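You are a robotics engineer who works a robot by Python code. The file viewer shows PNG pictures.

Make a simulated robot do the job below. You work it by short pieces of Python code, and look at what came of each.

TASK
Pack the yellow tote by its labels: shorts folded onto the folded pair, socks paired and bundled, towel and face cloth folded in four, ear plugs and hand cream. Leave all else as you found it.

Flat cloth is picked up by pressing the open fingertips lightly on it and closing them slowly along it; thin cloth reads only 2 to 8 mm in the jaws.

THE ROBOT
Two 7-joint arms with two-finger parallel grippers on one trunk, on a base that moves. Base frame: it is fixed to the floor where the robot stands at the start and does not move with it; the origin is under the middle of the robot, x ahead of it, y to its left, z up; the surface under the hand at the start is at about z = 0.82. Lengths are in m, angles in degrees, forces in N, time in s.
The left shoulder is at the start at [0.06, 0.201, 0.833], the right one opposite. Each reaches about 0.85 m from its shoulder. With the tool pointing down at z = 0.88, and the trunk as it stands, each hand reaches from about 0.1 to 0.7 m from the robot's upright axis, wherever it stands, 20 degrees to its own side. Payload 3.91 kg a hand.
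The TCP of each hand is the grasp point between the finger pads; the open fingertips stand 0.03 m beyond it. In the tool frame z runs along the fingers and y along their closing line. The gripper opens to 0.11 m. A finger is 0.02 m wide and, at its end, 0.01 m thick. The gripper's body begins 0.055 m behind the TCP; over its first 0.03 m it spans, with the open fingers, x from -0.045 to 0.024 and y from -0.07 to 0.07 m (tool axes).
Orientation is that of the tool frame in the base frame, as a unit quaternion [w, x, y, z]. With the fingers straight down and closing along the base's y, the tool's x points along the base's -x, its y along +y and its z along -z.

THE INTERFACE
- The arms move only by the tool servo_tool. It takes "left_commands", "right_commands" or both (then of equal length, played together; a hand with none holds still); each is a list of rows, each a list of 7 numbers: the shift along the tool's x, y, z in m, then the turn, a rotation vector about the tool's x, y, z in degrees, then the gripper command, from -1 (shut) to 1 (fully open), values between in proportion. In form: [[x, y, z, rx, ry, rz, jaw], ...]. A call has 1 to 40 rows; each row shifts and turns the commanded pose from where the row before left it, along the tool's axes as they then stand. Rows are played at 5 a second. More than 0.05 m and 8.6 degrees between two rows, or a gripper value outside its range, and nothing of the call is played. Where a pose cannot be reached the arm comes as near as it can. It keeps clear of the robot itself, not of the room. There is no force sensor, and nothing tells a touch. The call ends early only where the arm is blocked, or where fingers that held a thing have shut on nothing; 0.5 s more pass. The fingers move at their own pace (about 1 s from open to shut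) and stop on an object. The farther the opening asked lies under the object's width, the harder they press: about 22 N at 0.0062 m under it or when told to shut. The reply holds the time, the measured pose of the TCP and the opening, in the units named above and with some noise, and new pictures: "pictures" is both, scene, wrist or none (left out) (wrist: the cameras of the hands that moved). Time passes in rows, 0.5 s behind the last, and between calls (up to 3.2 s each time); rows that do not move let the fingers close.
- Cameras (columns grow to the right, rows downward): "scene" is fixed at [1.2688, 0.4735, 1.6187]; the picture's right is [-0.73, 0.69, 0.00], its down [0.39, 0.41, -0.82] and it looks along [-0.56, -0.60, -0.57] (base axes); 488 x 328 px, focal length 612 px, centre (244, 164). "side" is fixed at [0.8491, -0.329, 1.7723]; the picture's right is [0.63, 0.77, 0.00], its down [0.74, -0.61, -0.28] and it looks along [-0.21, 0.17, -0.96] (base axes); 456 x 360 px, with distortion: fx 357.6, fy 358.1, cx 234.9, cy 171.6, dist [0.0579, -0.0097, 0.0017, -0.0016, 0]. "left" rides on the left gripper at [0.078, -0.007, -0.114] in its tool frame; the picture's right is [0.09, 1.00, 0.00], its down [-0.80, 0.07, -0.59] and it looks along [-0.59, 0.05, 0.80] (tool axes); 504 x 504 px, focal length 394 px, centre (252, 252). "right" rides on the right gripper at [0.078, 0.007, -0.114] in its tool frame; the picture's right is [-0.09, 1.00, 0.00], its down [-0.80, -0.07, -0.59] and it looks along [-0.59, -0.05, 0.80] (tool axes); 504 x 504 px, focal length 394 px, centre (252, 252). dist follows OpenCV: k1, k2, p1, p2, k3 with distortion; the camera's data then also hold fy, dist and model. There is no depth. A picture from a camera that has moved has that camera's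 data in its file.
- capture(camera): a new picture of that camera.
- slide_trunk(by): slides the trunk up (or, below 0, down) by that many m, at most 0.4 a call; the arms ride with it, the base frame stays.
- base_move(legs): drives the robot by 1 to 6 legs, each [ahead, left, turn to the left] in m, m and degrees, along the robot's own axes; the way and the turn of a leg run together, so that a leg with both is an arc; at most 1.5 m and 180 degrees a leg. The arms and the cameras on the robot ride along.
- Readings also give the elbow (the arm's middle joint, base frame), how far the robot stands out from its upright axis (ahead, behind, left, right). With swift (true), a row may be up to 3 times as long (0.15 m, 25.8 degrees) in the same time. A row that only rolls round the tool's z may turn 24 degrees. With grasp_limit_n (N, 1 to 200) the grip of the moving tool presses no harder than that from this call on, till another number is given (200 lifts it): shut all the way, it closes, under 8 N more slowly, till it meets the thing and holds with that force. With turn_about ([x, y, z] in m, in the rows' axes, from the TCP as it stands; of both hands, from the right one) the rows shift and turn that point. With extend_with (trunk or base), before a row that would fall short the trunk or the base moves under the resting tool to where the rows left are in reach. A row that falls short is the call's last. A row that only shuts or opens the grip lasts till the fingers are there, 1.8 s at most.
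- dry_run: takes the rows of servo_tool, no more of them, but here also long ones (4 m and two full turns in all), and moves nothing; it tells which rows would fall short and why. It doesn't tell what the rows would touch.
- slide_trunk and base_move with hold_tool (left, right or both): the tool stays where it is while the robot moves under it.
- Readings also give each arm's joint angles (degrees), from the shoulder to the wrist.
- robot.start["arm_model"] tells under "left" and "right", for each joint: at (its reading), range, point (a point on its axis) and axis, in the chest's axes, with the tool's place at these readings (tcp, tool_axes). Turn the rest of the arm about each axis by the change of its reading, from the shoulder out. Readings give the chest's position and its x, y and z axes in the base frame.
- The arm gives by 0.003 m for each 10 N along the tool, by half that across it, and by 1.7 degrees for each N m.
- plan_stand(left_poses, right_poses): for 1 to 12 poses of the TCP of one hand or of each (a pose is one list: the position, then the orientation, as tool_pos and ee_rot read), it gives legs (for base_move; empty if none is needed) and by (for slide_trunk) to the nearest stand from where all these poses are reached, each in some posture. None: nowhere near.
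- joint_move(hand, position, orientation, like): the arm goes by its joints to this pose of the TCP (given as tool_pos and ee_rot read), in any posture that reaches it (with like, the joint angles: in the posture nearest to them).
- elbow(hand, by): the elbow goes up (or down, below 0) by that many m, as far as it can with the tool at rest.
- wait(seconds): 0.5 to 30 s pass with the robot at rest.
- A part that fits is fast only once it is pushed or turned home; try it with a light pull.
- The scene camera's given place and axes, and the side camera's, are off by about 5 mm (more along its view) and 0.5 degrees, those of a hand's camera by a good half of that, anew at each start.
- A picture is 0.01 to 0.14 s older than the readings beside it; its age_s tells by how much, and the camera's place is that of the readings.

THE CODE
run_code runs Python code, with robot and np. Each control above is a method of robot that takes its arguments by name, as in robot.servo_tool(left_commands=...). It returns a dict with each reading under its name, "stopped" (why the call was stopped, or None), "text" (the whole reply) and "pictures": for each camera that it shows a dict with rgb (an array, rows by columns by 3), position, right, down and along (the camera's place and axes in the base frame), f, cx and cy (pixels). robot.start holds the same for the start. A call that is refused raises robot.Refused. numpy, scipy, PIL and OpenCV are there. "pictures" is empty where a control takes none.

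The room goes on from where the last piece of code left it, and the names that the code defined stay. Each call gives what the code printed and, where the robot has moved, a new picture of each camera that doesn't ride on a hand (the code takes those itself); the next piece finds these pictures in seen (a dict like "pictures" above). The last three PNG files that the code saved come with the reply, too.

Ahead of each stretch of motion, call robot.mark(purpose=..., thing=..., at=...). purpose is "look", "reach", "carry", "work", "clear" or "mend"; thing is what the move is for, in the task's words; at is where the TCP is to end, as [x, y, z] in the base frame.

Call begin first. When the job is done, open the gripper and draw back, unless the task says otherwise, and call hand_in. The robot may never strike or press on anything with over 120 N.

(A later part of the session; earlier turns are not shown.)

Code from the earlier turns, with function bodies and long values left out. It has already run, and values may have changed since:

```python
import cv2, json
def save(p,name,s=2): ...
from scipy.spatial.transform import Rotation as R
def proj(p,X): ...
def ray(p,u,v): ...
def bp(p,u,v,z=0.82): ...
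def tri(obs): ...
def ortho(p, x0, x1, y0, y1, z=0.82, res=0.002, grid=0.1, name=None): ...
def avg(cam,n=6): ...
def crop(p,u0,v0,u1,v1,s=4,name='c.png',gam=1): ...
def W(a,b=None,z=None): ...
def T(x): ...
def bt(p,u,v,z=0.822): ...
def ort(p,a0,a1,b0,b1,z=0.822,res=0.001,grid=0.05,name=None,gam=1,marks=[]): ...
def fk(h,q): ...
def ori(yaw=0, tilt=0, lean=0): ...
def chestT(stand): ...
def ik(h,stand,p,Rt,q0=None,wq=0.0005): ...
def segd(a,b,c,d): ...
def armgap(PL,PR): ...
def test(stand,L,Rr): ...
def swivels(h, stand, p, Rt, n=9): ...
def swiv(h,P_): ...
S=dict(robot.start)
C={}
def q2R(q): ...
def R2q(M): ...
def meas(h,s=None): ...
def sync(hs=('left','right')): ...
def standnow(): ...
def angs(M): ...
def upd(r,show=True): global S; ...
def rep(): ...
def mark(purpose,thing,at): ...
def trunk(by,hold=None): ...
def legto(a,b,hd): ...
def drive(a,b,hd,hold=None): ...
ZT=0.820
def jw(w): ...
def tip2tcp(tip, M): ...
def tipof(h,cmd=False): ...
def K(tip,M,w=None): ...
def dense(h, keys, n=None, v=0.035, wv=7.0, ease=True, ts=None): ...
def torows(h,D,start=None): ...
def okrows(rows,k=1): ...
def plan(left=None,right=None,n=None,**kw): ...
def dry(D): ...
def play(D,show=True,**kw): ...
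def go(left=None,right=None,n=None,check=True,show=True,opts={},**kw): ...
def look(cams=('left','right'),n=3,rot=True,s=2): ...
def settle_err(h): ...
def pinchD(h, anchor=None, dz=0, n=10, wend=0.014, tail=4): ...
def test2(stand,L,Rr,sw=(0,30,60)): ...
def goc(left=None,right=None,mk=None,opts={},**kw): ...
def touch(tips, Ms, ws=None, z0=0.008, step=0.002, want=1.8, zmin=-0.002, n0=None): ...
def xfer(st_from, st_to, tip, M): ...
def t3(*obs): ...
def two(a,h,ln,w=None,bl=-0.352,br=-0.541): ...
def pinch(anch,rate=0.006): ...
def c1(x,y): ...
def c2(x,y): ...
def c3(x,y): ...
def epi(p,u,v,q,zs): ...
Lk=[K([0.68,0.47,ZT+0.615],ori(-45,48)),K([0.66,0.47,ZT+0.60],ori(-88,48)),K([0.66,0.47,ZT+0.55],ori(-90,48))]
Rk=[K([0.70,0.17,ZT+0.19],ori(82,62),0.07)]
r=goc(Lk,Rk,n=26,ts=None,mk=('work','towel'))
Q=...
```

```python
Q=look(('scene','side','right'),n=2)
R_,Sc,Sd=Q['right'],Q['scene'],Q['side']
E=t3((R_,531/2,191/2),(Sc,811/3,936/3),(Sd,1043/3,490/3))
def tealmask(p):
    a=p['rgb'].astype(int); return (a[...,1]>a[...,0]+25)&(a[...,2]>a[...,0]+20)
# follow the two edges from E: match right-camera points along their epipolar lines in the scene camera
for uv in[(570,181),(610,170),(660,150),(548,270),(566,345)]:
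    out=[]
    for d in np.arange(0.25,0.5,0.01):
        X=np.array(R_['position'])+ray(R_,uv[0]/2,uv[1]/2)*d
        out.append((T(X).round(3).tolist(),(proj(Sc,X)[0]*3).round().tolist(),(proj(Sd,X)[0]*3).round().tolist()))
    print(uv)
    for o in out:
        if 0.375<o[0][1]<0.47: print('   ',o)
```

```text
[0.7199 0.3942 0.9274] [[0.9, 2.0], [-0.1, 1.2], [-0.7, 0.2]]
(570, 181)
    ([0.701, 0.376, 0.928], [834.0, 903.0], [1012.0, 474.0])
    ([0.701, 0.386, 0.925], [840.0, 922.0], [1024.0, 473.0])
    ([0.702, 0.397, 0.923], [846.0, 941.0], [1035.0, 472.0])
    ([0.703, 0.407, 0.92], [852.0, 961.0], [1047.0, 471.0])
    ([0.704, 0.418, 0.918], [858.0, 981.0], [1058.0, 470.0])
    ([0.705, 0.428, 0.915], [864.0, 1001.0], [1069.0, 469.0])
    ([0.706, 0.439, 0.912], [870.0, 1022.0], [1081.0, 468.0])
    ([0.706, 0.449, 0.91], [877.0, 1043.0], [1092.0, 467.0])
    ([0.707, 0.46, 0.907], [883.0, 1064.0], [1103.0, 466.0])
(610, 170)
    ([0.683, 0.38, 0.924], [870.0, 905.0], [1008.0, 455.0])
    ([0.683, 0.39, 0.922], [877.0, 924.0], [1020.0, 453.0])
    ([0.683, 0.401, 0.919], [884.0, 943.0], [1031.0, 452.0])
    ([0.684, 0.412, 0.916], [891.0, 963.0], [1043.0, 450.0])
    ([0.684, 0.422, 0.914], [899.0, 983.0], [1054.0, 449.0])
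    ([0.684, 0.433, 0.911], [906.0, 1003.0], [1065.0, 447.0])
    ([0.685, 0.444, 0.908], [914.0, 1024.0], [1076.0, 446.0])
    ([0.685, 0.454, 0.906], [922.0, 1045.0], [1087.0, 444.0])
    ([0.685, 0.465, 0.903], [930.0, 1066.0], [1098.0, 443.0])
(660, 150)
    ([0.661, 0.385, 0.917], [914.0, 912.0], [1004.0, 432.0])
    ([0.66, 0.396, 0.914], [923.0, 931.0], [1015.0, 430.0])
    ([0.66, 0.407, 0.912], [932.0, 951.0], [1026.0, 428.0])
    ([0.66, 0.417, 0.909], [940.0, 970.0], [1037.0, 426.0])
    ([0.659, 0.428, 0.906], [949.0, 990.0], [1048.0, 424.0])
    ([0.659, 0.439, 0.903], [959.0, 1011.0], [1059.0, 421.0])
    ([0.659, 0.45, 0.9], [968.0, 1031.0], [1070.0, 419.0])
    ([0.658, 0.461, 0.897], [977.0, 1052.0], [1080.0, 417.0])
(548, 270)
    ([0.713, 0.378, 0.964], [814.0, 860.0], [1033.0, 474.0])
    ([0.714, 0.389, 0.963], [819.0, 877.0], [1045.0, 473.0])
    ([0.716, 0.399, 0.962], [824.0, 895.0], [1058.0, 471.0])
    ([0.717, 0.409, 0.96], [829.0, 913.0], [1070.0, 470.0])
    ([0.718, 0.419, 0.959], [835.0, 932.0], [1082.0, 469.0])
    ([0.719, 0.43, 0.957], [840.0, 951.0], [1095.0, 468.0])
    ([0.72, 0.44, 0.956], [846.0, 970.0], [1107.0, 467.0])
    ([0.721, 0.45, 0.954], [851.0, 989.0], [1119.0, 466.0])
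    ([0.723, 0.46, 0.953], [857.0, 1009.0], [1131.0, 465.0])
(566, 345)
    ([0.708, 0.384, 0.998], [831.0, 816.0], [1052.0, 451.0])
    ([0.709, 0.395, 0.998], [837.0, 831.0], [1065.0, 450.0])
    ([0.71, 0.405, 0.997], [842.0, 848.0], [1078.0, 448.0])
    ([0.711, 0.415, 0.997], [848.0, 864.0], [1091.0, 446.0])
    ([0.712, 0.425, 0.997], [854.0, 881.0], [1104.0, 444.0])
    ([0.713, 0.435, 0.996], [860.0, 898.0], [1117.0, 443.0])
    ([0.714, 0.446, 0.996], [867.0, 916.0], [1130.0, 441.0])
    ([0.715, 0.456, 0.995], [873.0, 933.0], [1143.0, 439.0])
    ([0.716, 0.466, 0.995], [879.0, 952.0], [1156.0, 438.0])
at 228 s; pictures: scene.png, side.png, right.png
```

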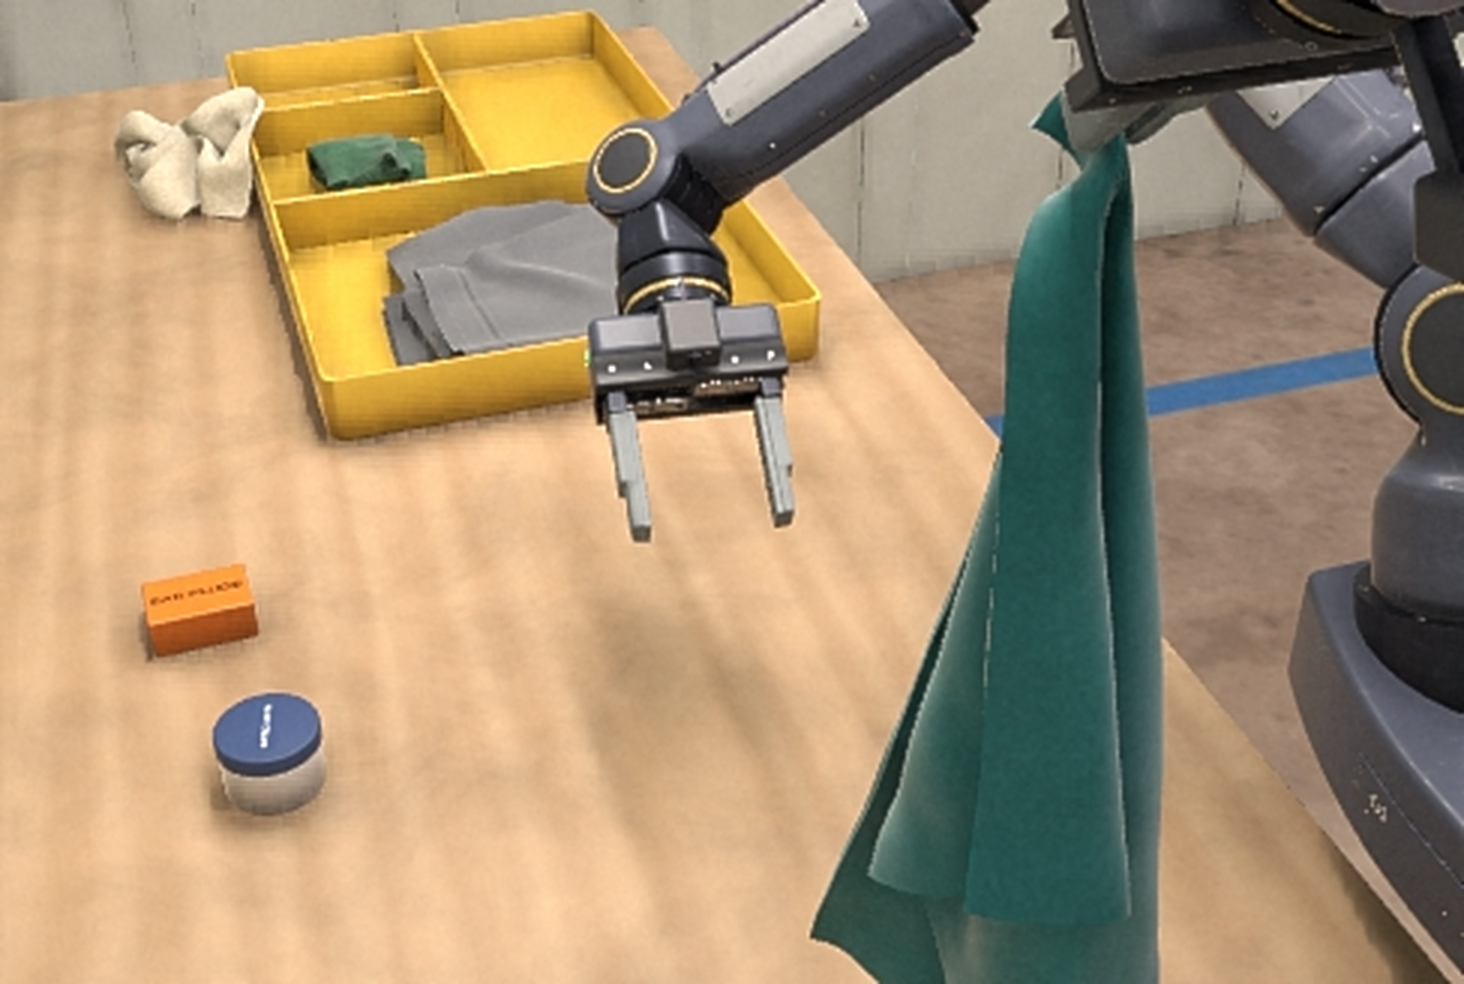

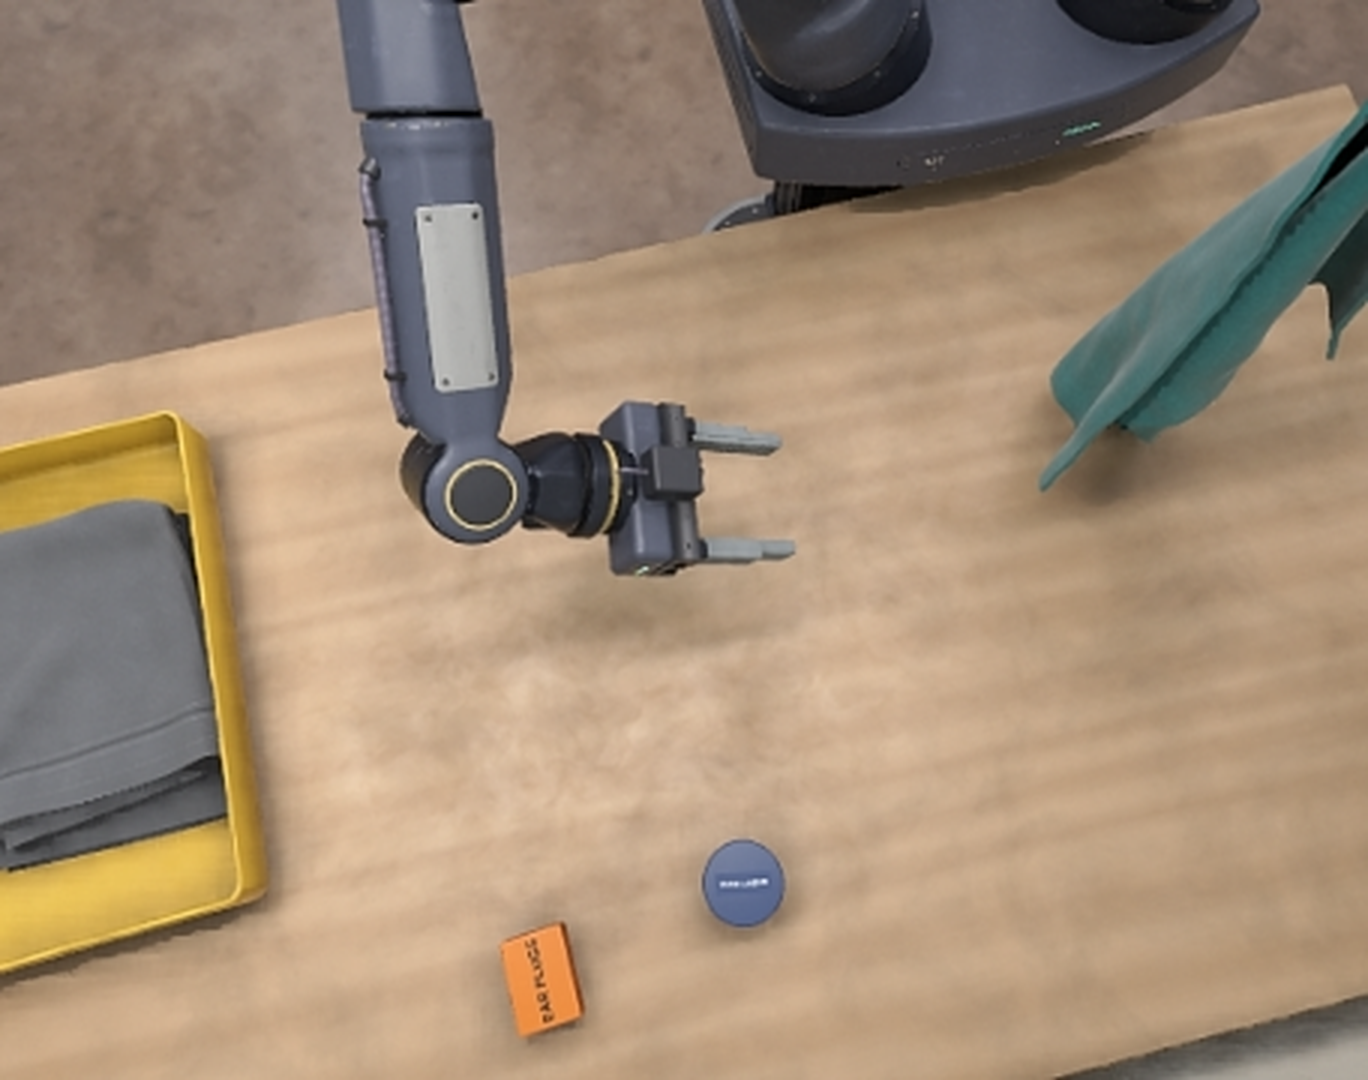

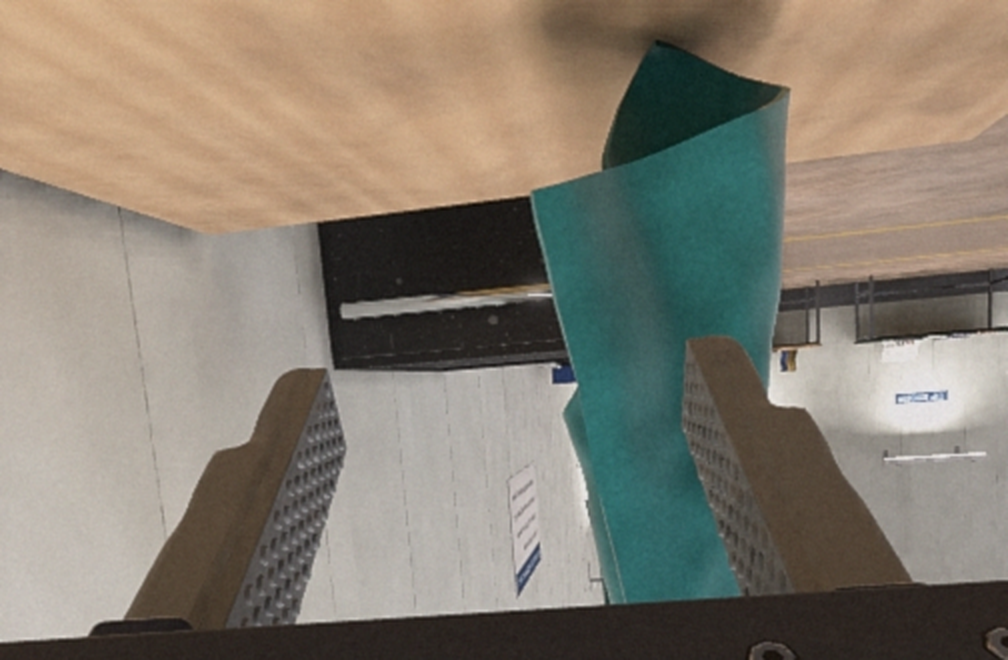

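```python
ME=ori(118,65); gE=np.array([0.697,0.416,0.925])
Rk=[K([0.735,0.28,0.985],ori(105,64),0.06),K(gE-ME[:,2]*0.06,ME),K(gE,ME)]
test2(standnow(),C['left'],Rk[-1][:2])
r=goc(None,Rk,n=14,mk=('reach','towel'))
if r: Q=look(('right','side'),n=2)
```

```text
ext [0.553, 0.523] gap [(0, 0.153), (30, 0.153), (60, 0.153)] [-36.  19. -17.  63.  31.  88. -68.] [   9.   63.   -0.   73.   33.   82. -137.]
DRY 14 rows: every row is in reach
L [0.6603 0.4927 1.3971] z=[-0.   -0.74 -0.67] y=[ 1.  0. -0.] err mm [ 0.3  0.4 -0.4] grip 0.0055 q [-18  18  10  64  22  86 -62]
R [0.7102 0.3916 0.9471] z=[-0.42  0.8  -0.42] y=[-0.88 -0.47 -0.  ] err mm [ 0.4 -0.4  0.4] grip 0.0606 q [  25   67   29   74    9   76 -122]
stand [0.226 0.477 0.38  0.298] t 231.0
at 231 s; pictures: scene, side, right.png, side.png
```

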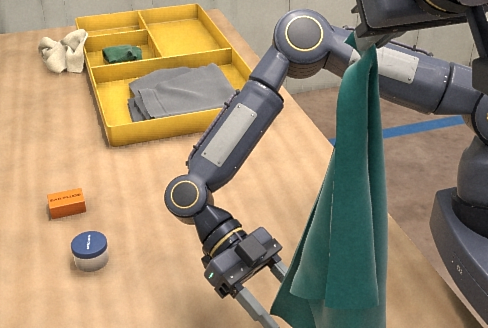

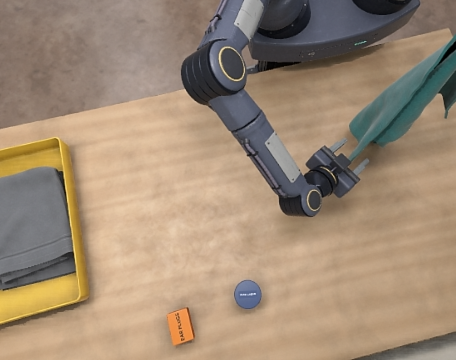

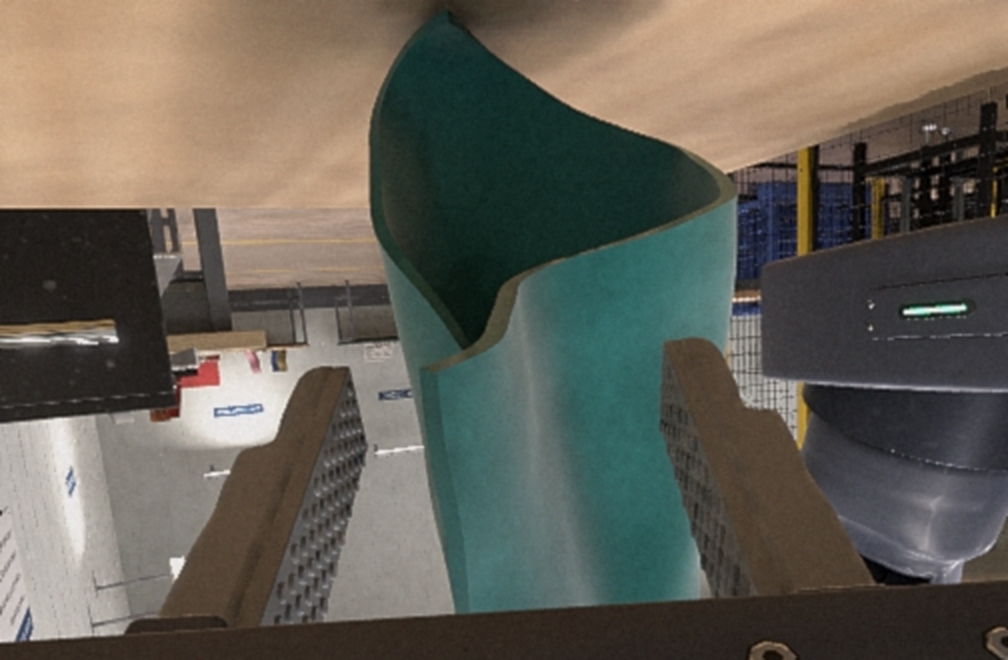

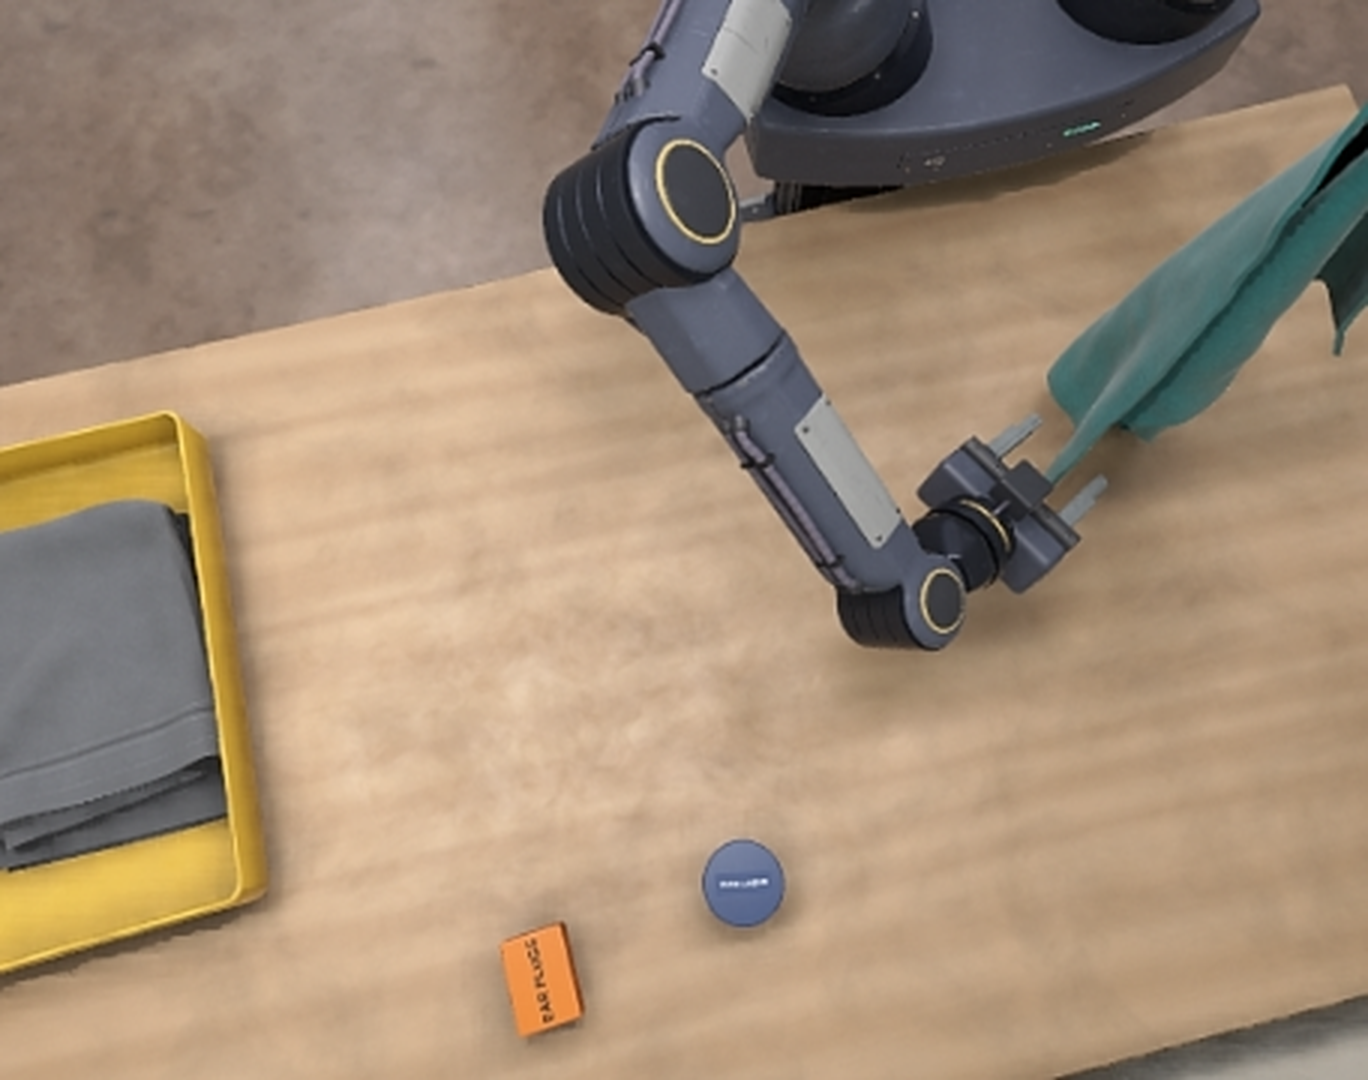

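```python
go(None,[(C['right'][0],ME,0.014),(C['right'][0],ME,0)],n=7,ts=[0.55,1])
if S['right_grip_width']>0.0015:
    tl=tipof('left',True); tr=tipof('right',True); span=np.linalg.norm(tl-tr); print(span)
    Lk=[];Rk=[]
    c0=(tl+tr)/2; c1_=np.array([0.68,0.477,ZT+0.38]); d0=(tl-tr)/span
    for s in(0.33,0.66,1.0):
        d=d0*np.sin((1-s)*1.45)+np.array([0,1,0])*np.sin(s*1.45); d/=np.linalg.norm(d)
        c=c0+(c1_-c0)*s; L=span-0.02*np.sin(np.pi*s)-0.007
        Lk.append(K(c+d*L/2,ori(-90,48-13*s))); Rk.append(K(c-d*L/2,ori(118-28*s,65-55*s)))
    r=goc(Lk,Rk,n=20,ts=[0.33,0.66,1],mk=('work','towel'))
    Q=look(('right','scene','side'),n=1)
```

```text
L [0.6603 0.4927 1.3971] z=[-0.   -0.74 -0.67] y=[ 1.  0. -0.] err mm [ 0.3  0.4 -0.4] grip 0.0055 q [-18  18  10  64  22  86 -62]
R [0.7102 0.391  0.9466] z=[-0.43  0.8  -0.42] y=[-0.88 -0.47 -0.  ] err mm [ 0.5 -1.  -0.1] grip 0.0034 q [  25   67   29   74    9   76 -122]
stand [0.226 0.477 0.38  0.298] t 234.8
0.4497888393457535
DRY 20 rows: every row is in reach
L [0.6796 0.7163 1.2295] z=[-0.   -0.58 -0.82] y=[ 1. -0.  0.] err mm [-0.4  0.7 -0.8] grip 0.0047 q [  7  15  -1  79  15  88 -99]
R [0.6803 0.2504 1.2316] z=[ 0.    0.18 -0.98] y=[-1. -0. -0.] err mm [ 0.3 -0.   0.3] grip 0.0031 q [ 10  15  21  80 -15  88 -78]
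stand [0.226 0.477 0.38  0.298] t 239.5
at 240 s; pictures: scene, side, right.png, scene.png, side.png
```

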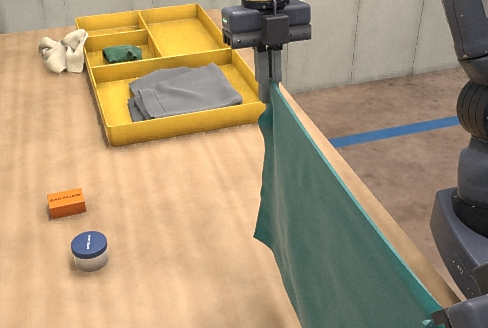

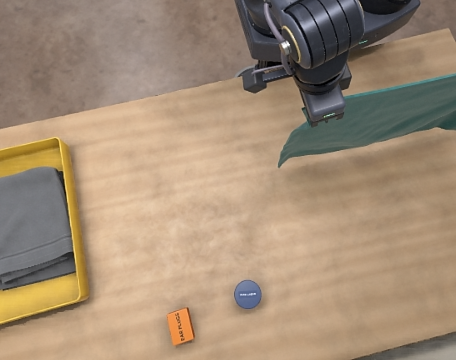

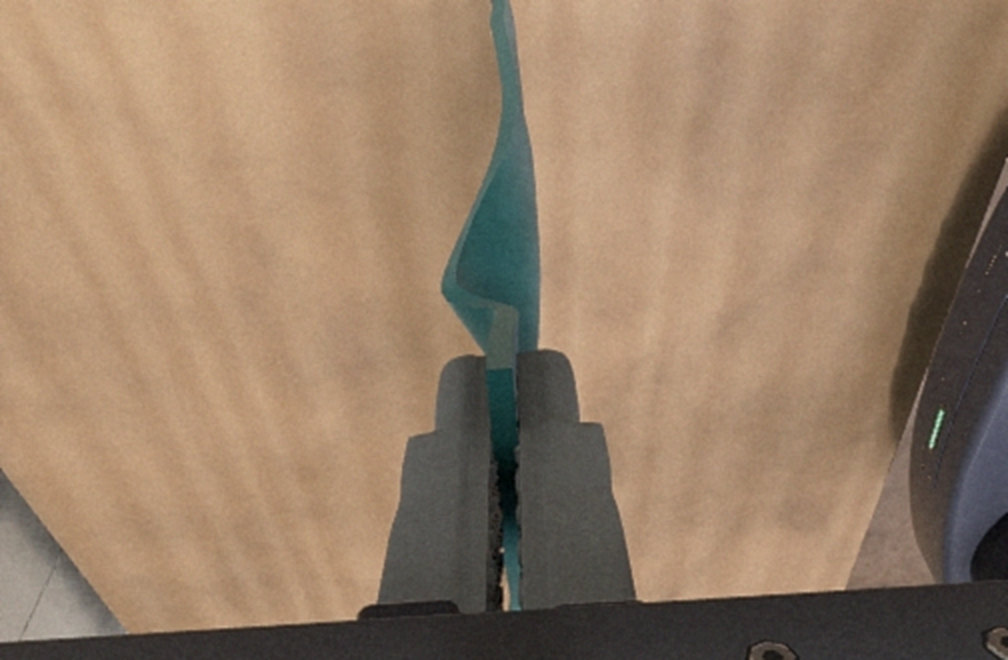

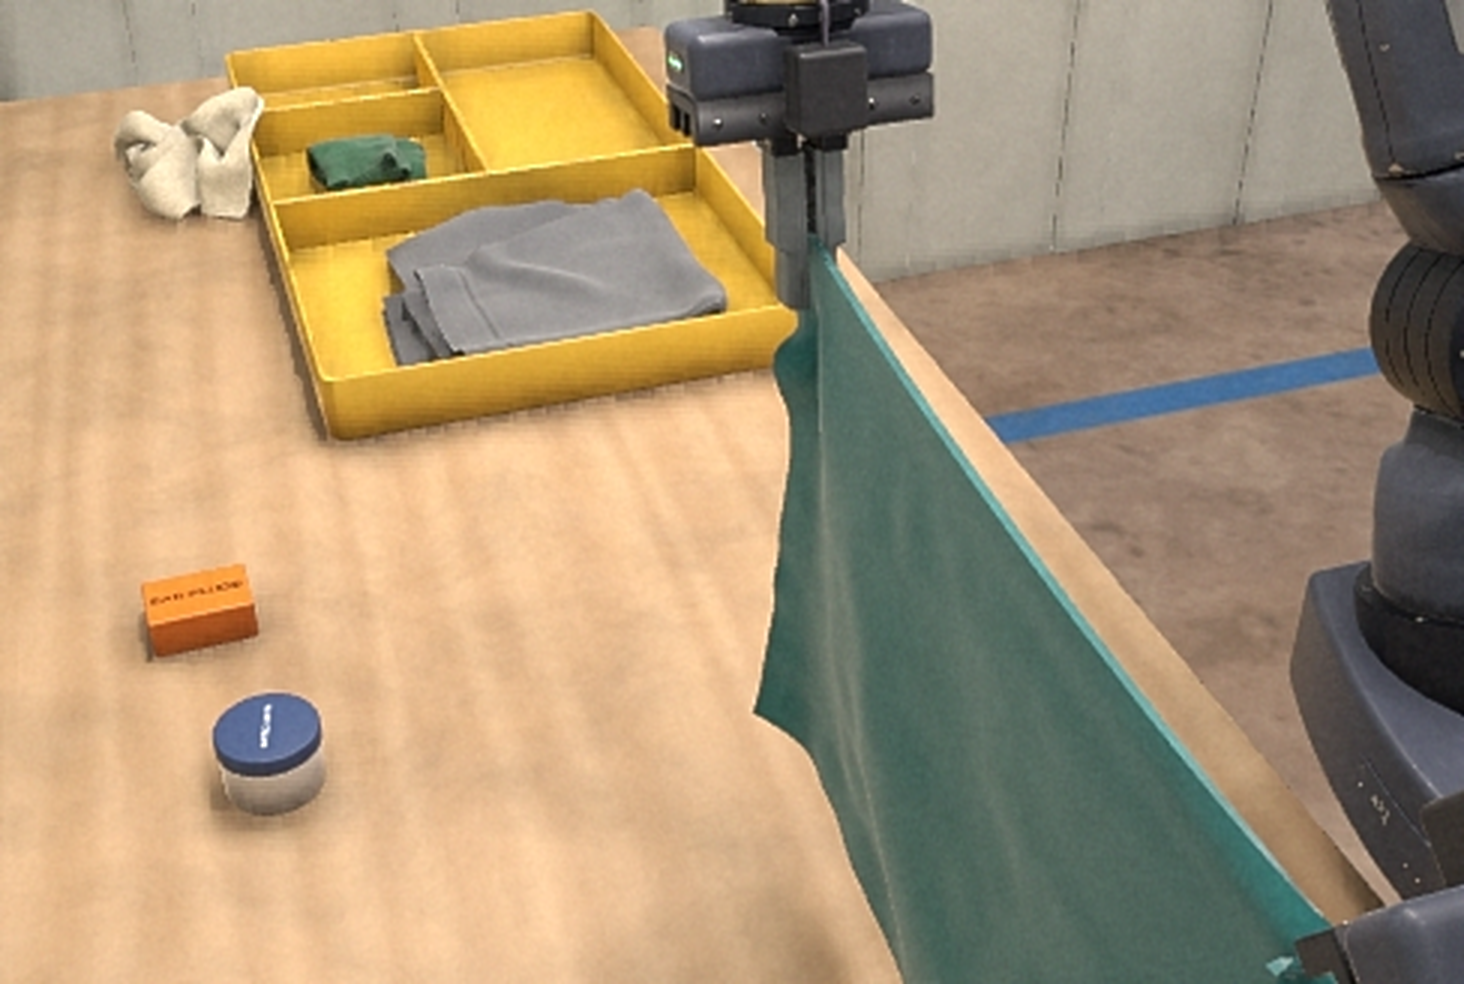

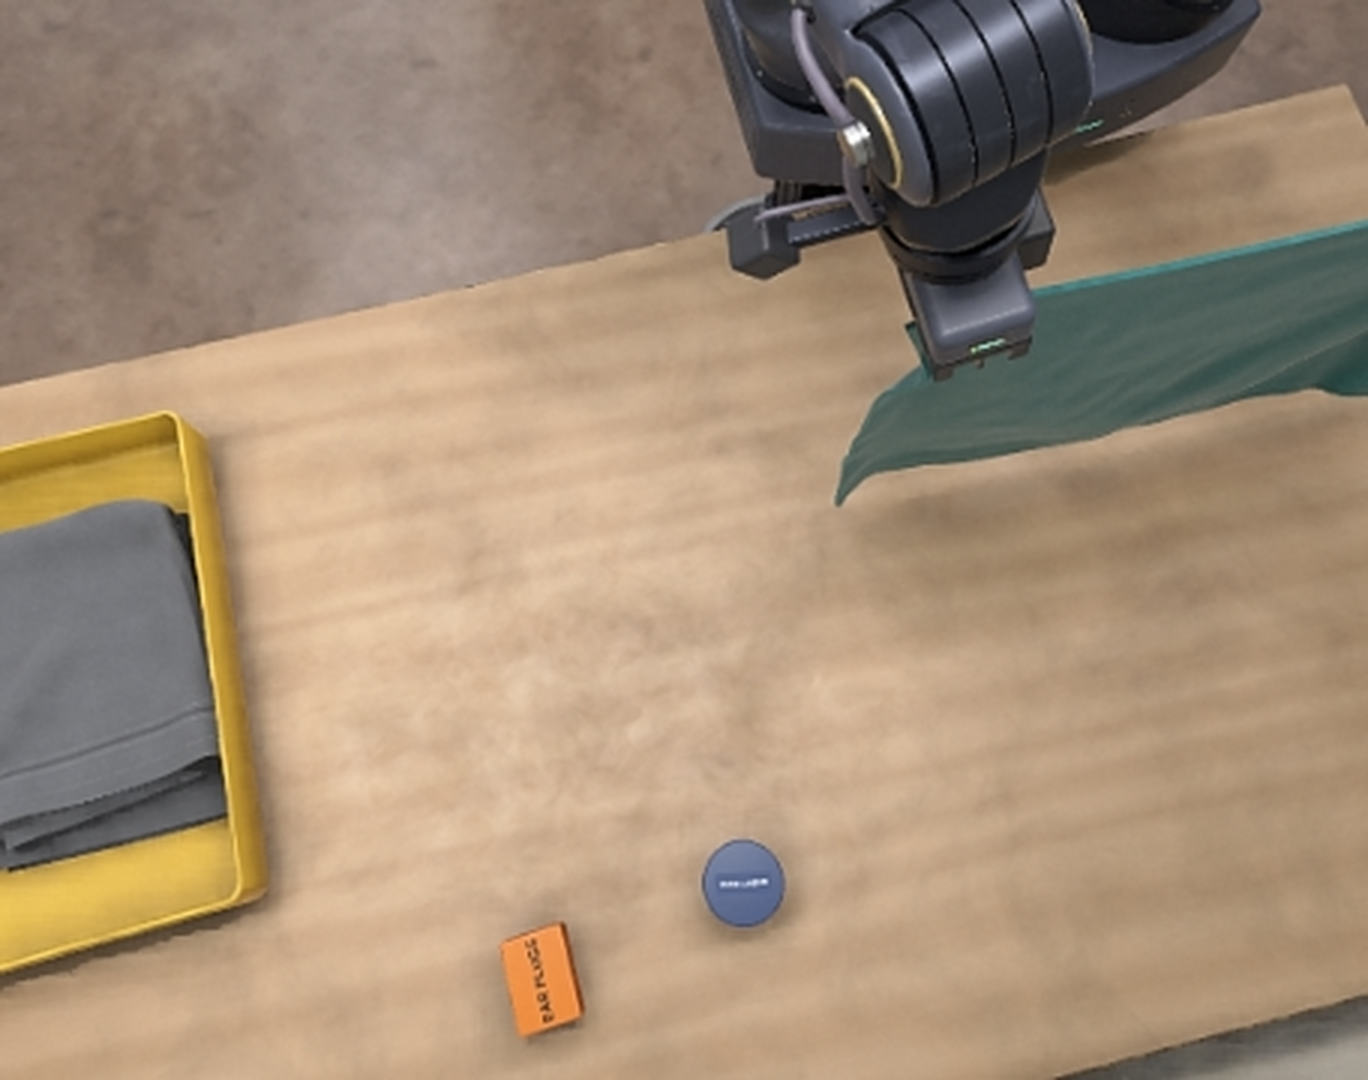

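```python
tl=tipof('left',True); tr=tipof('right',True)
go([K(tl+[0,-0.004,0.008],C['left'][1])],[K(tr+[0,0.004,-0.008],C['right'][1])],n=2,show=False)
mark('carry','towel',[0.6,0.32,1.23])
drive(0.135,0.08,0)
Q=look(('left','scene','side'),n=1)
```

```text
leg [-0.092 -0.397 -0.38 ]
L [0.5905 0.3114 1.2377] z=[-0.   -0.57 -0.82] y=[ 1.   -0.01 -0.  ] err mm [0. 0. 0.] grip 0.0049 q [  6  15  -1  79  15  89 -98]
R [ 0.5886 -0.1466  1.2232] z=[ 0.    0.18 -0.98] y=[-1.  0. -0.] err mm [0. 0. 0.] grip 0.0031 q [ 10  15  21  82 -15  86 -78]
stand [0.135 0.082 0.08  0.298] t 245.8
at 246 s; pictures: scene, side, left.png, scene.png, side.png
```

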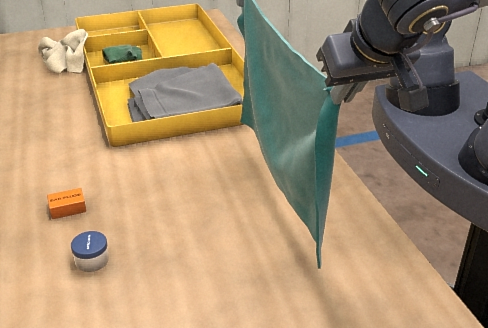

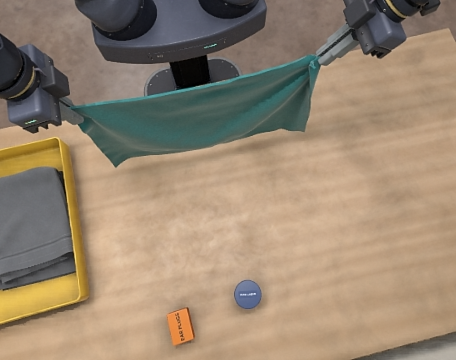

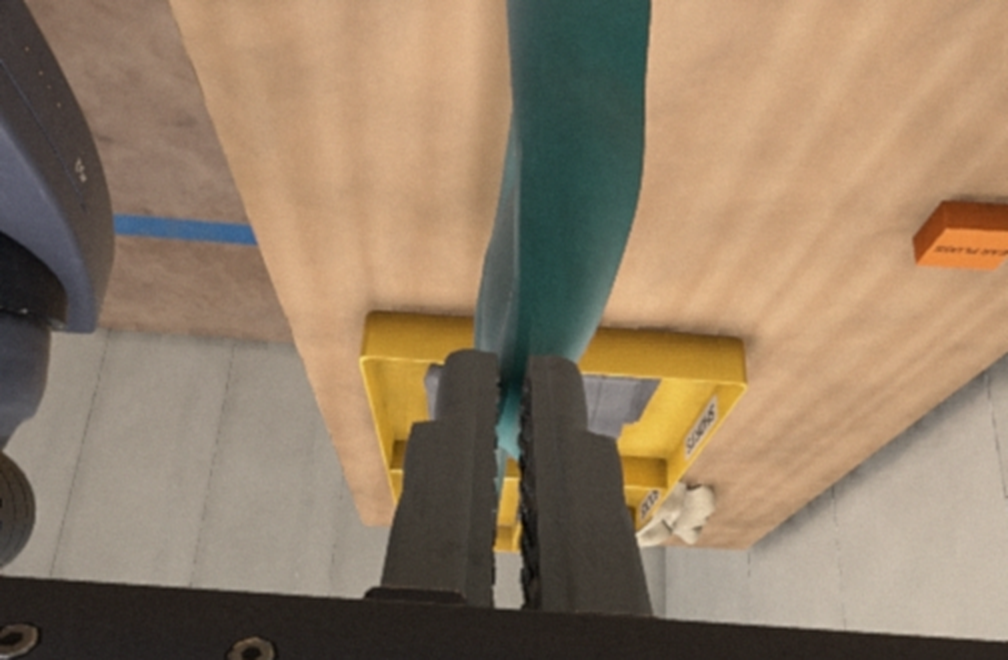

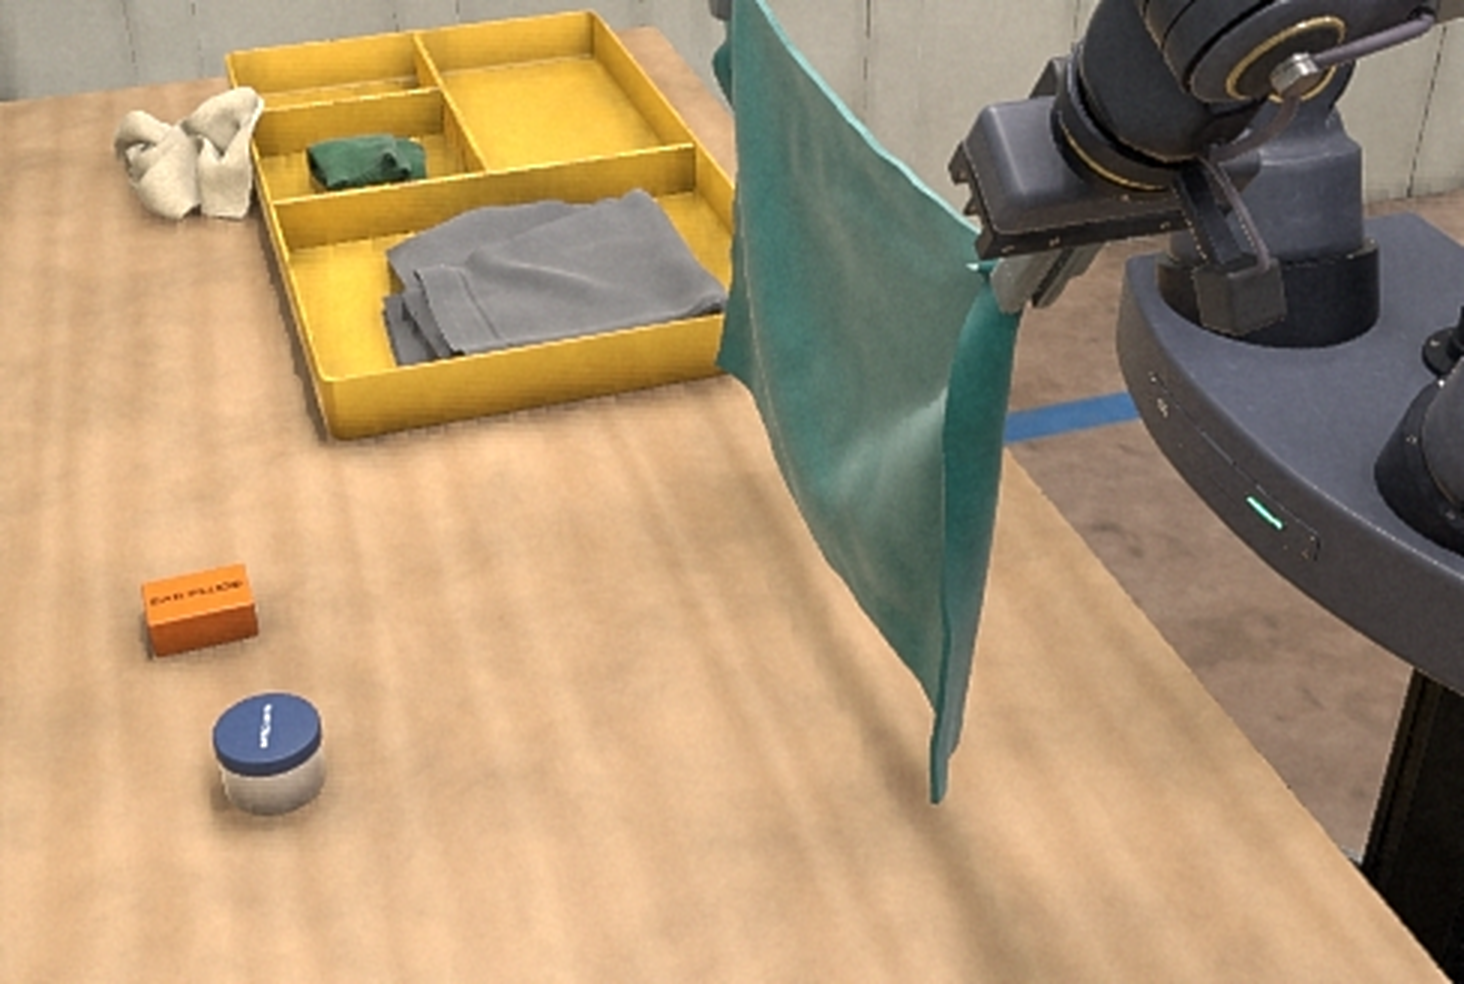

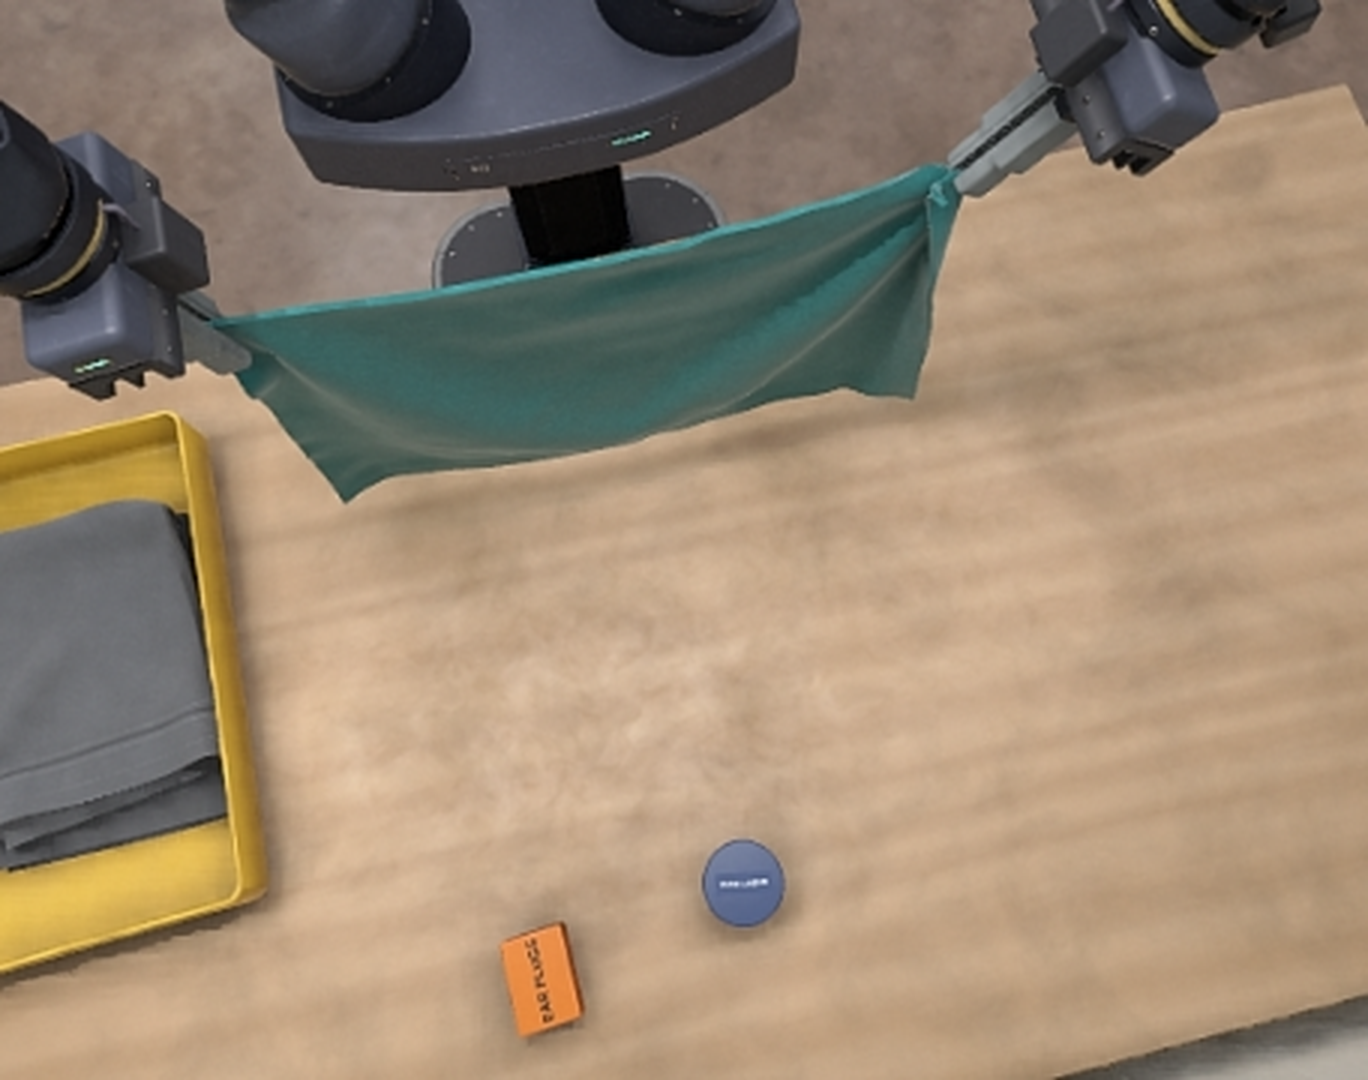

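```python
Q=look(('scene','side'),n=1); Sc,Sd=Q['scene'],Q['side']
def lowest_pts(p,box):
    m=tealmask(p).astype(np.uint8); cs,_=cv2.findContours(m,cv2.RETR_EXTERNAL,cv2.CHAIN_APPROX_NONE)
    c=max(cs,key=len); return cv2.approxPolyDP(c,1.8,True)[:,0]
print(lowest_pts(Sc,None).tolist()); print(lowest_pts(Sd,None).tolist())
t3((Sc,937/3,800/3),(Sd,914/3,398/3)); t3((Sc,719/3,364/3),(Sd,346/3,502/3))
print(tipof('left'),tipof('right'))
```

```text
[[246, 0], [245, 15], [239, 17], [241, 25], [243, 18], [246, 20], [254, 102], [262, 125], [261, 131], [267, 139], [265, 141], [274, 160], [274, 144], [269, 133], [271, 131], [269, 122], [273, 120], [273, 113], [267, 101], [260, 50], [255, 41], [253, 19]]
[[319, 57], [308, 55], [289, 63], [221, 82], [70, 108], [80, 109], [115, 129], [156, 142], [178, 143], [184, 146], [210, 144], [243, 129], [268, 112], [290, 94], [307, 75], [310, 76], [312, 84]]
[0.6171 0.3189 0.922 ] [[1.5, -0.7], [0.1, 1.0]]
[ 0.587  -0.1628  0.9162] [[0.3, -0.1], [0.1, 0.3]]
[0.5904 0.2942 1.2074] [ 0.5887 -0.1413  1.1919]
at 249 s; pictures: scene.png, side.png
```

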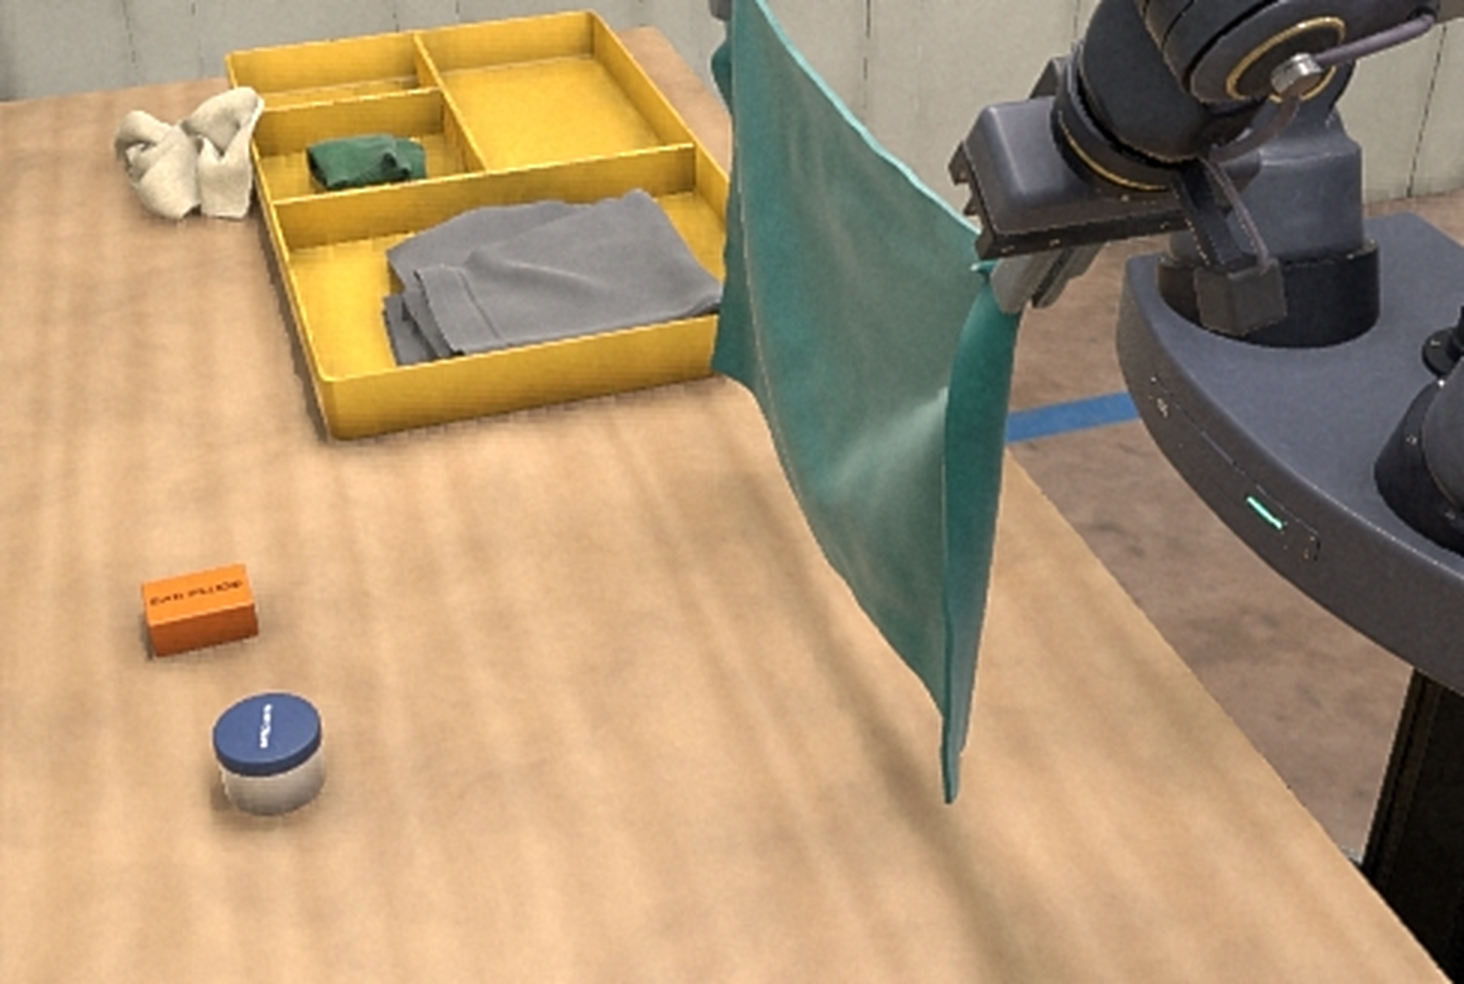

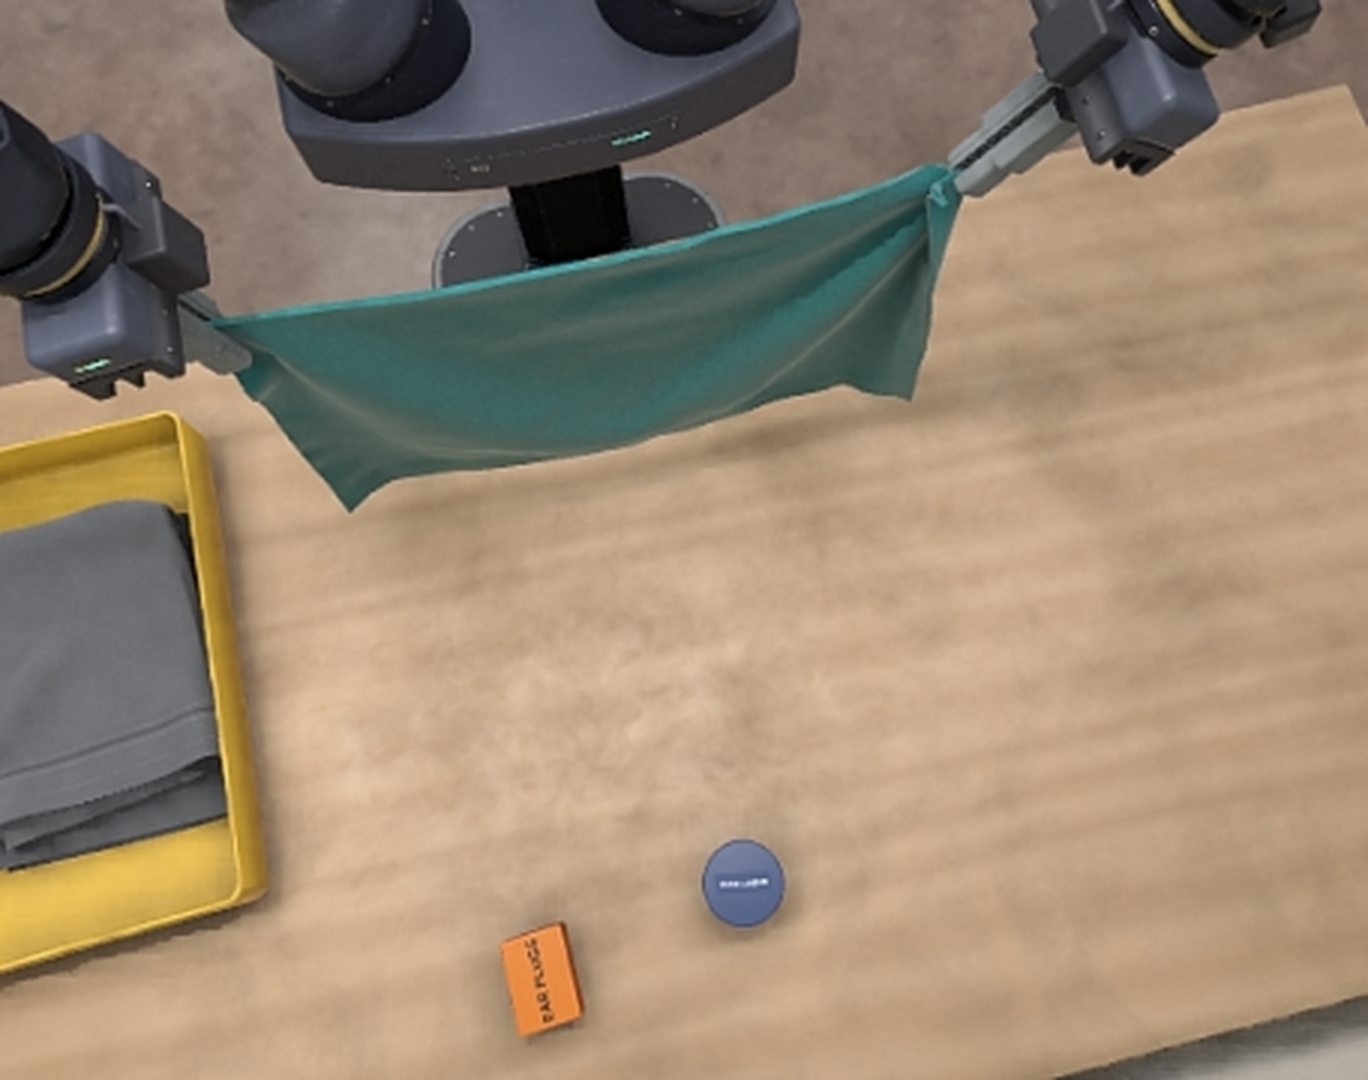

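```python
def tw(a,h,ln,w=None,bl=0.296,br=-0.141,dl=0.012,tl=35,tr=10,da=0):
    Rl=R.from_euler('y',-ln,degrees=True).as_matrix()
    return K([a+da,bl,ZT+h+dl],Rl@ori(-90,tl),w),K([a,br,ZT+h],Rl@ori(90,tr),w)
ks=[tw(0.70,0.325,8),tw(0.725,0.278,10),tw(0.655,0.255,12),tw(0.56,0.185,14),tw(0.475,0.118,14)]
r=goc([k[0] for k in ks],[k[1] for k in ks],n=28,mk=('work','towel'))
if r:
    Q=look(('scene','side'),n=2)
    ort(Q['side'],0.36,0.85,-0.3,0.45,z=0.824,res=0.0007,name='o1.png',gam=0.8)
```

```text
DRY 28 rows: every row is in reach
L [0.4696 0.3136 0.9797] z=[ 0.2  -0.57 -0.8 ] y=[0.97 0.   0.24] err mm [0.6 0.4 0.3] grip 0.0034 q [  33   17    3  130   32   36 -154]
R [ 0.4681 -0.1459  0.9684] z=[ 0.24  0.17 -0.96] y=[-0.97  0.   -0.24] err mm [0.2 0.3 0. ] grip 0.0031 q [ 18  14   7 138 -36  15 -70]
stand [0.135 0.082 0.08  0.298] t 255.6
at 256 s; pictures: scene, side, scene.png, side.png, o1.png
```

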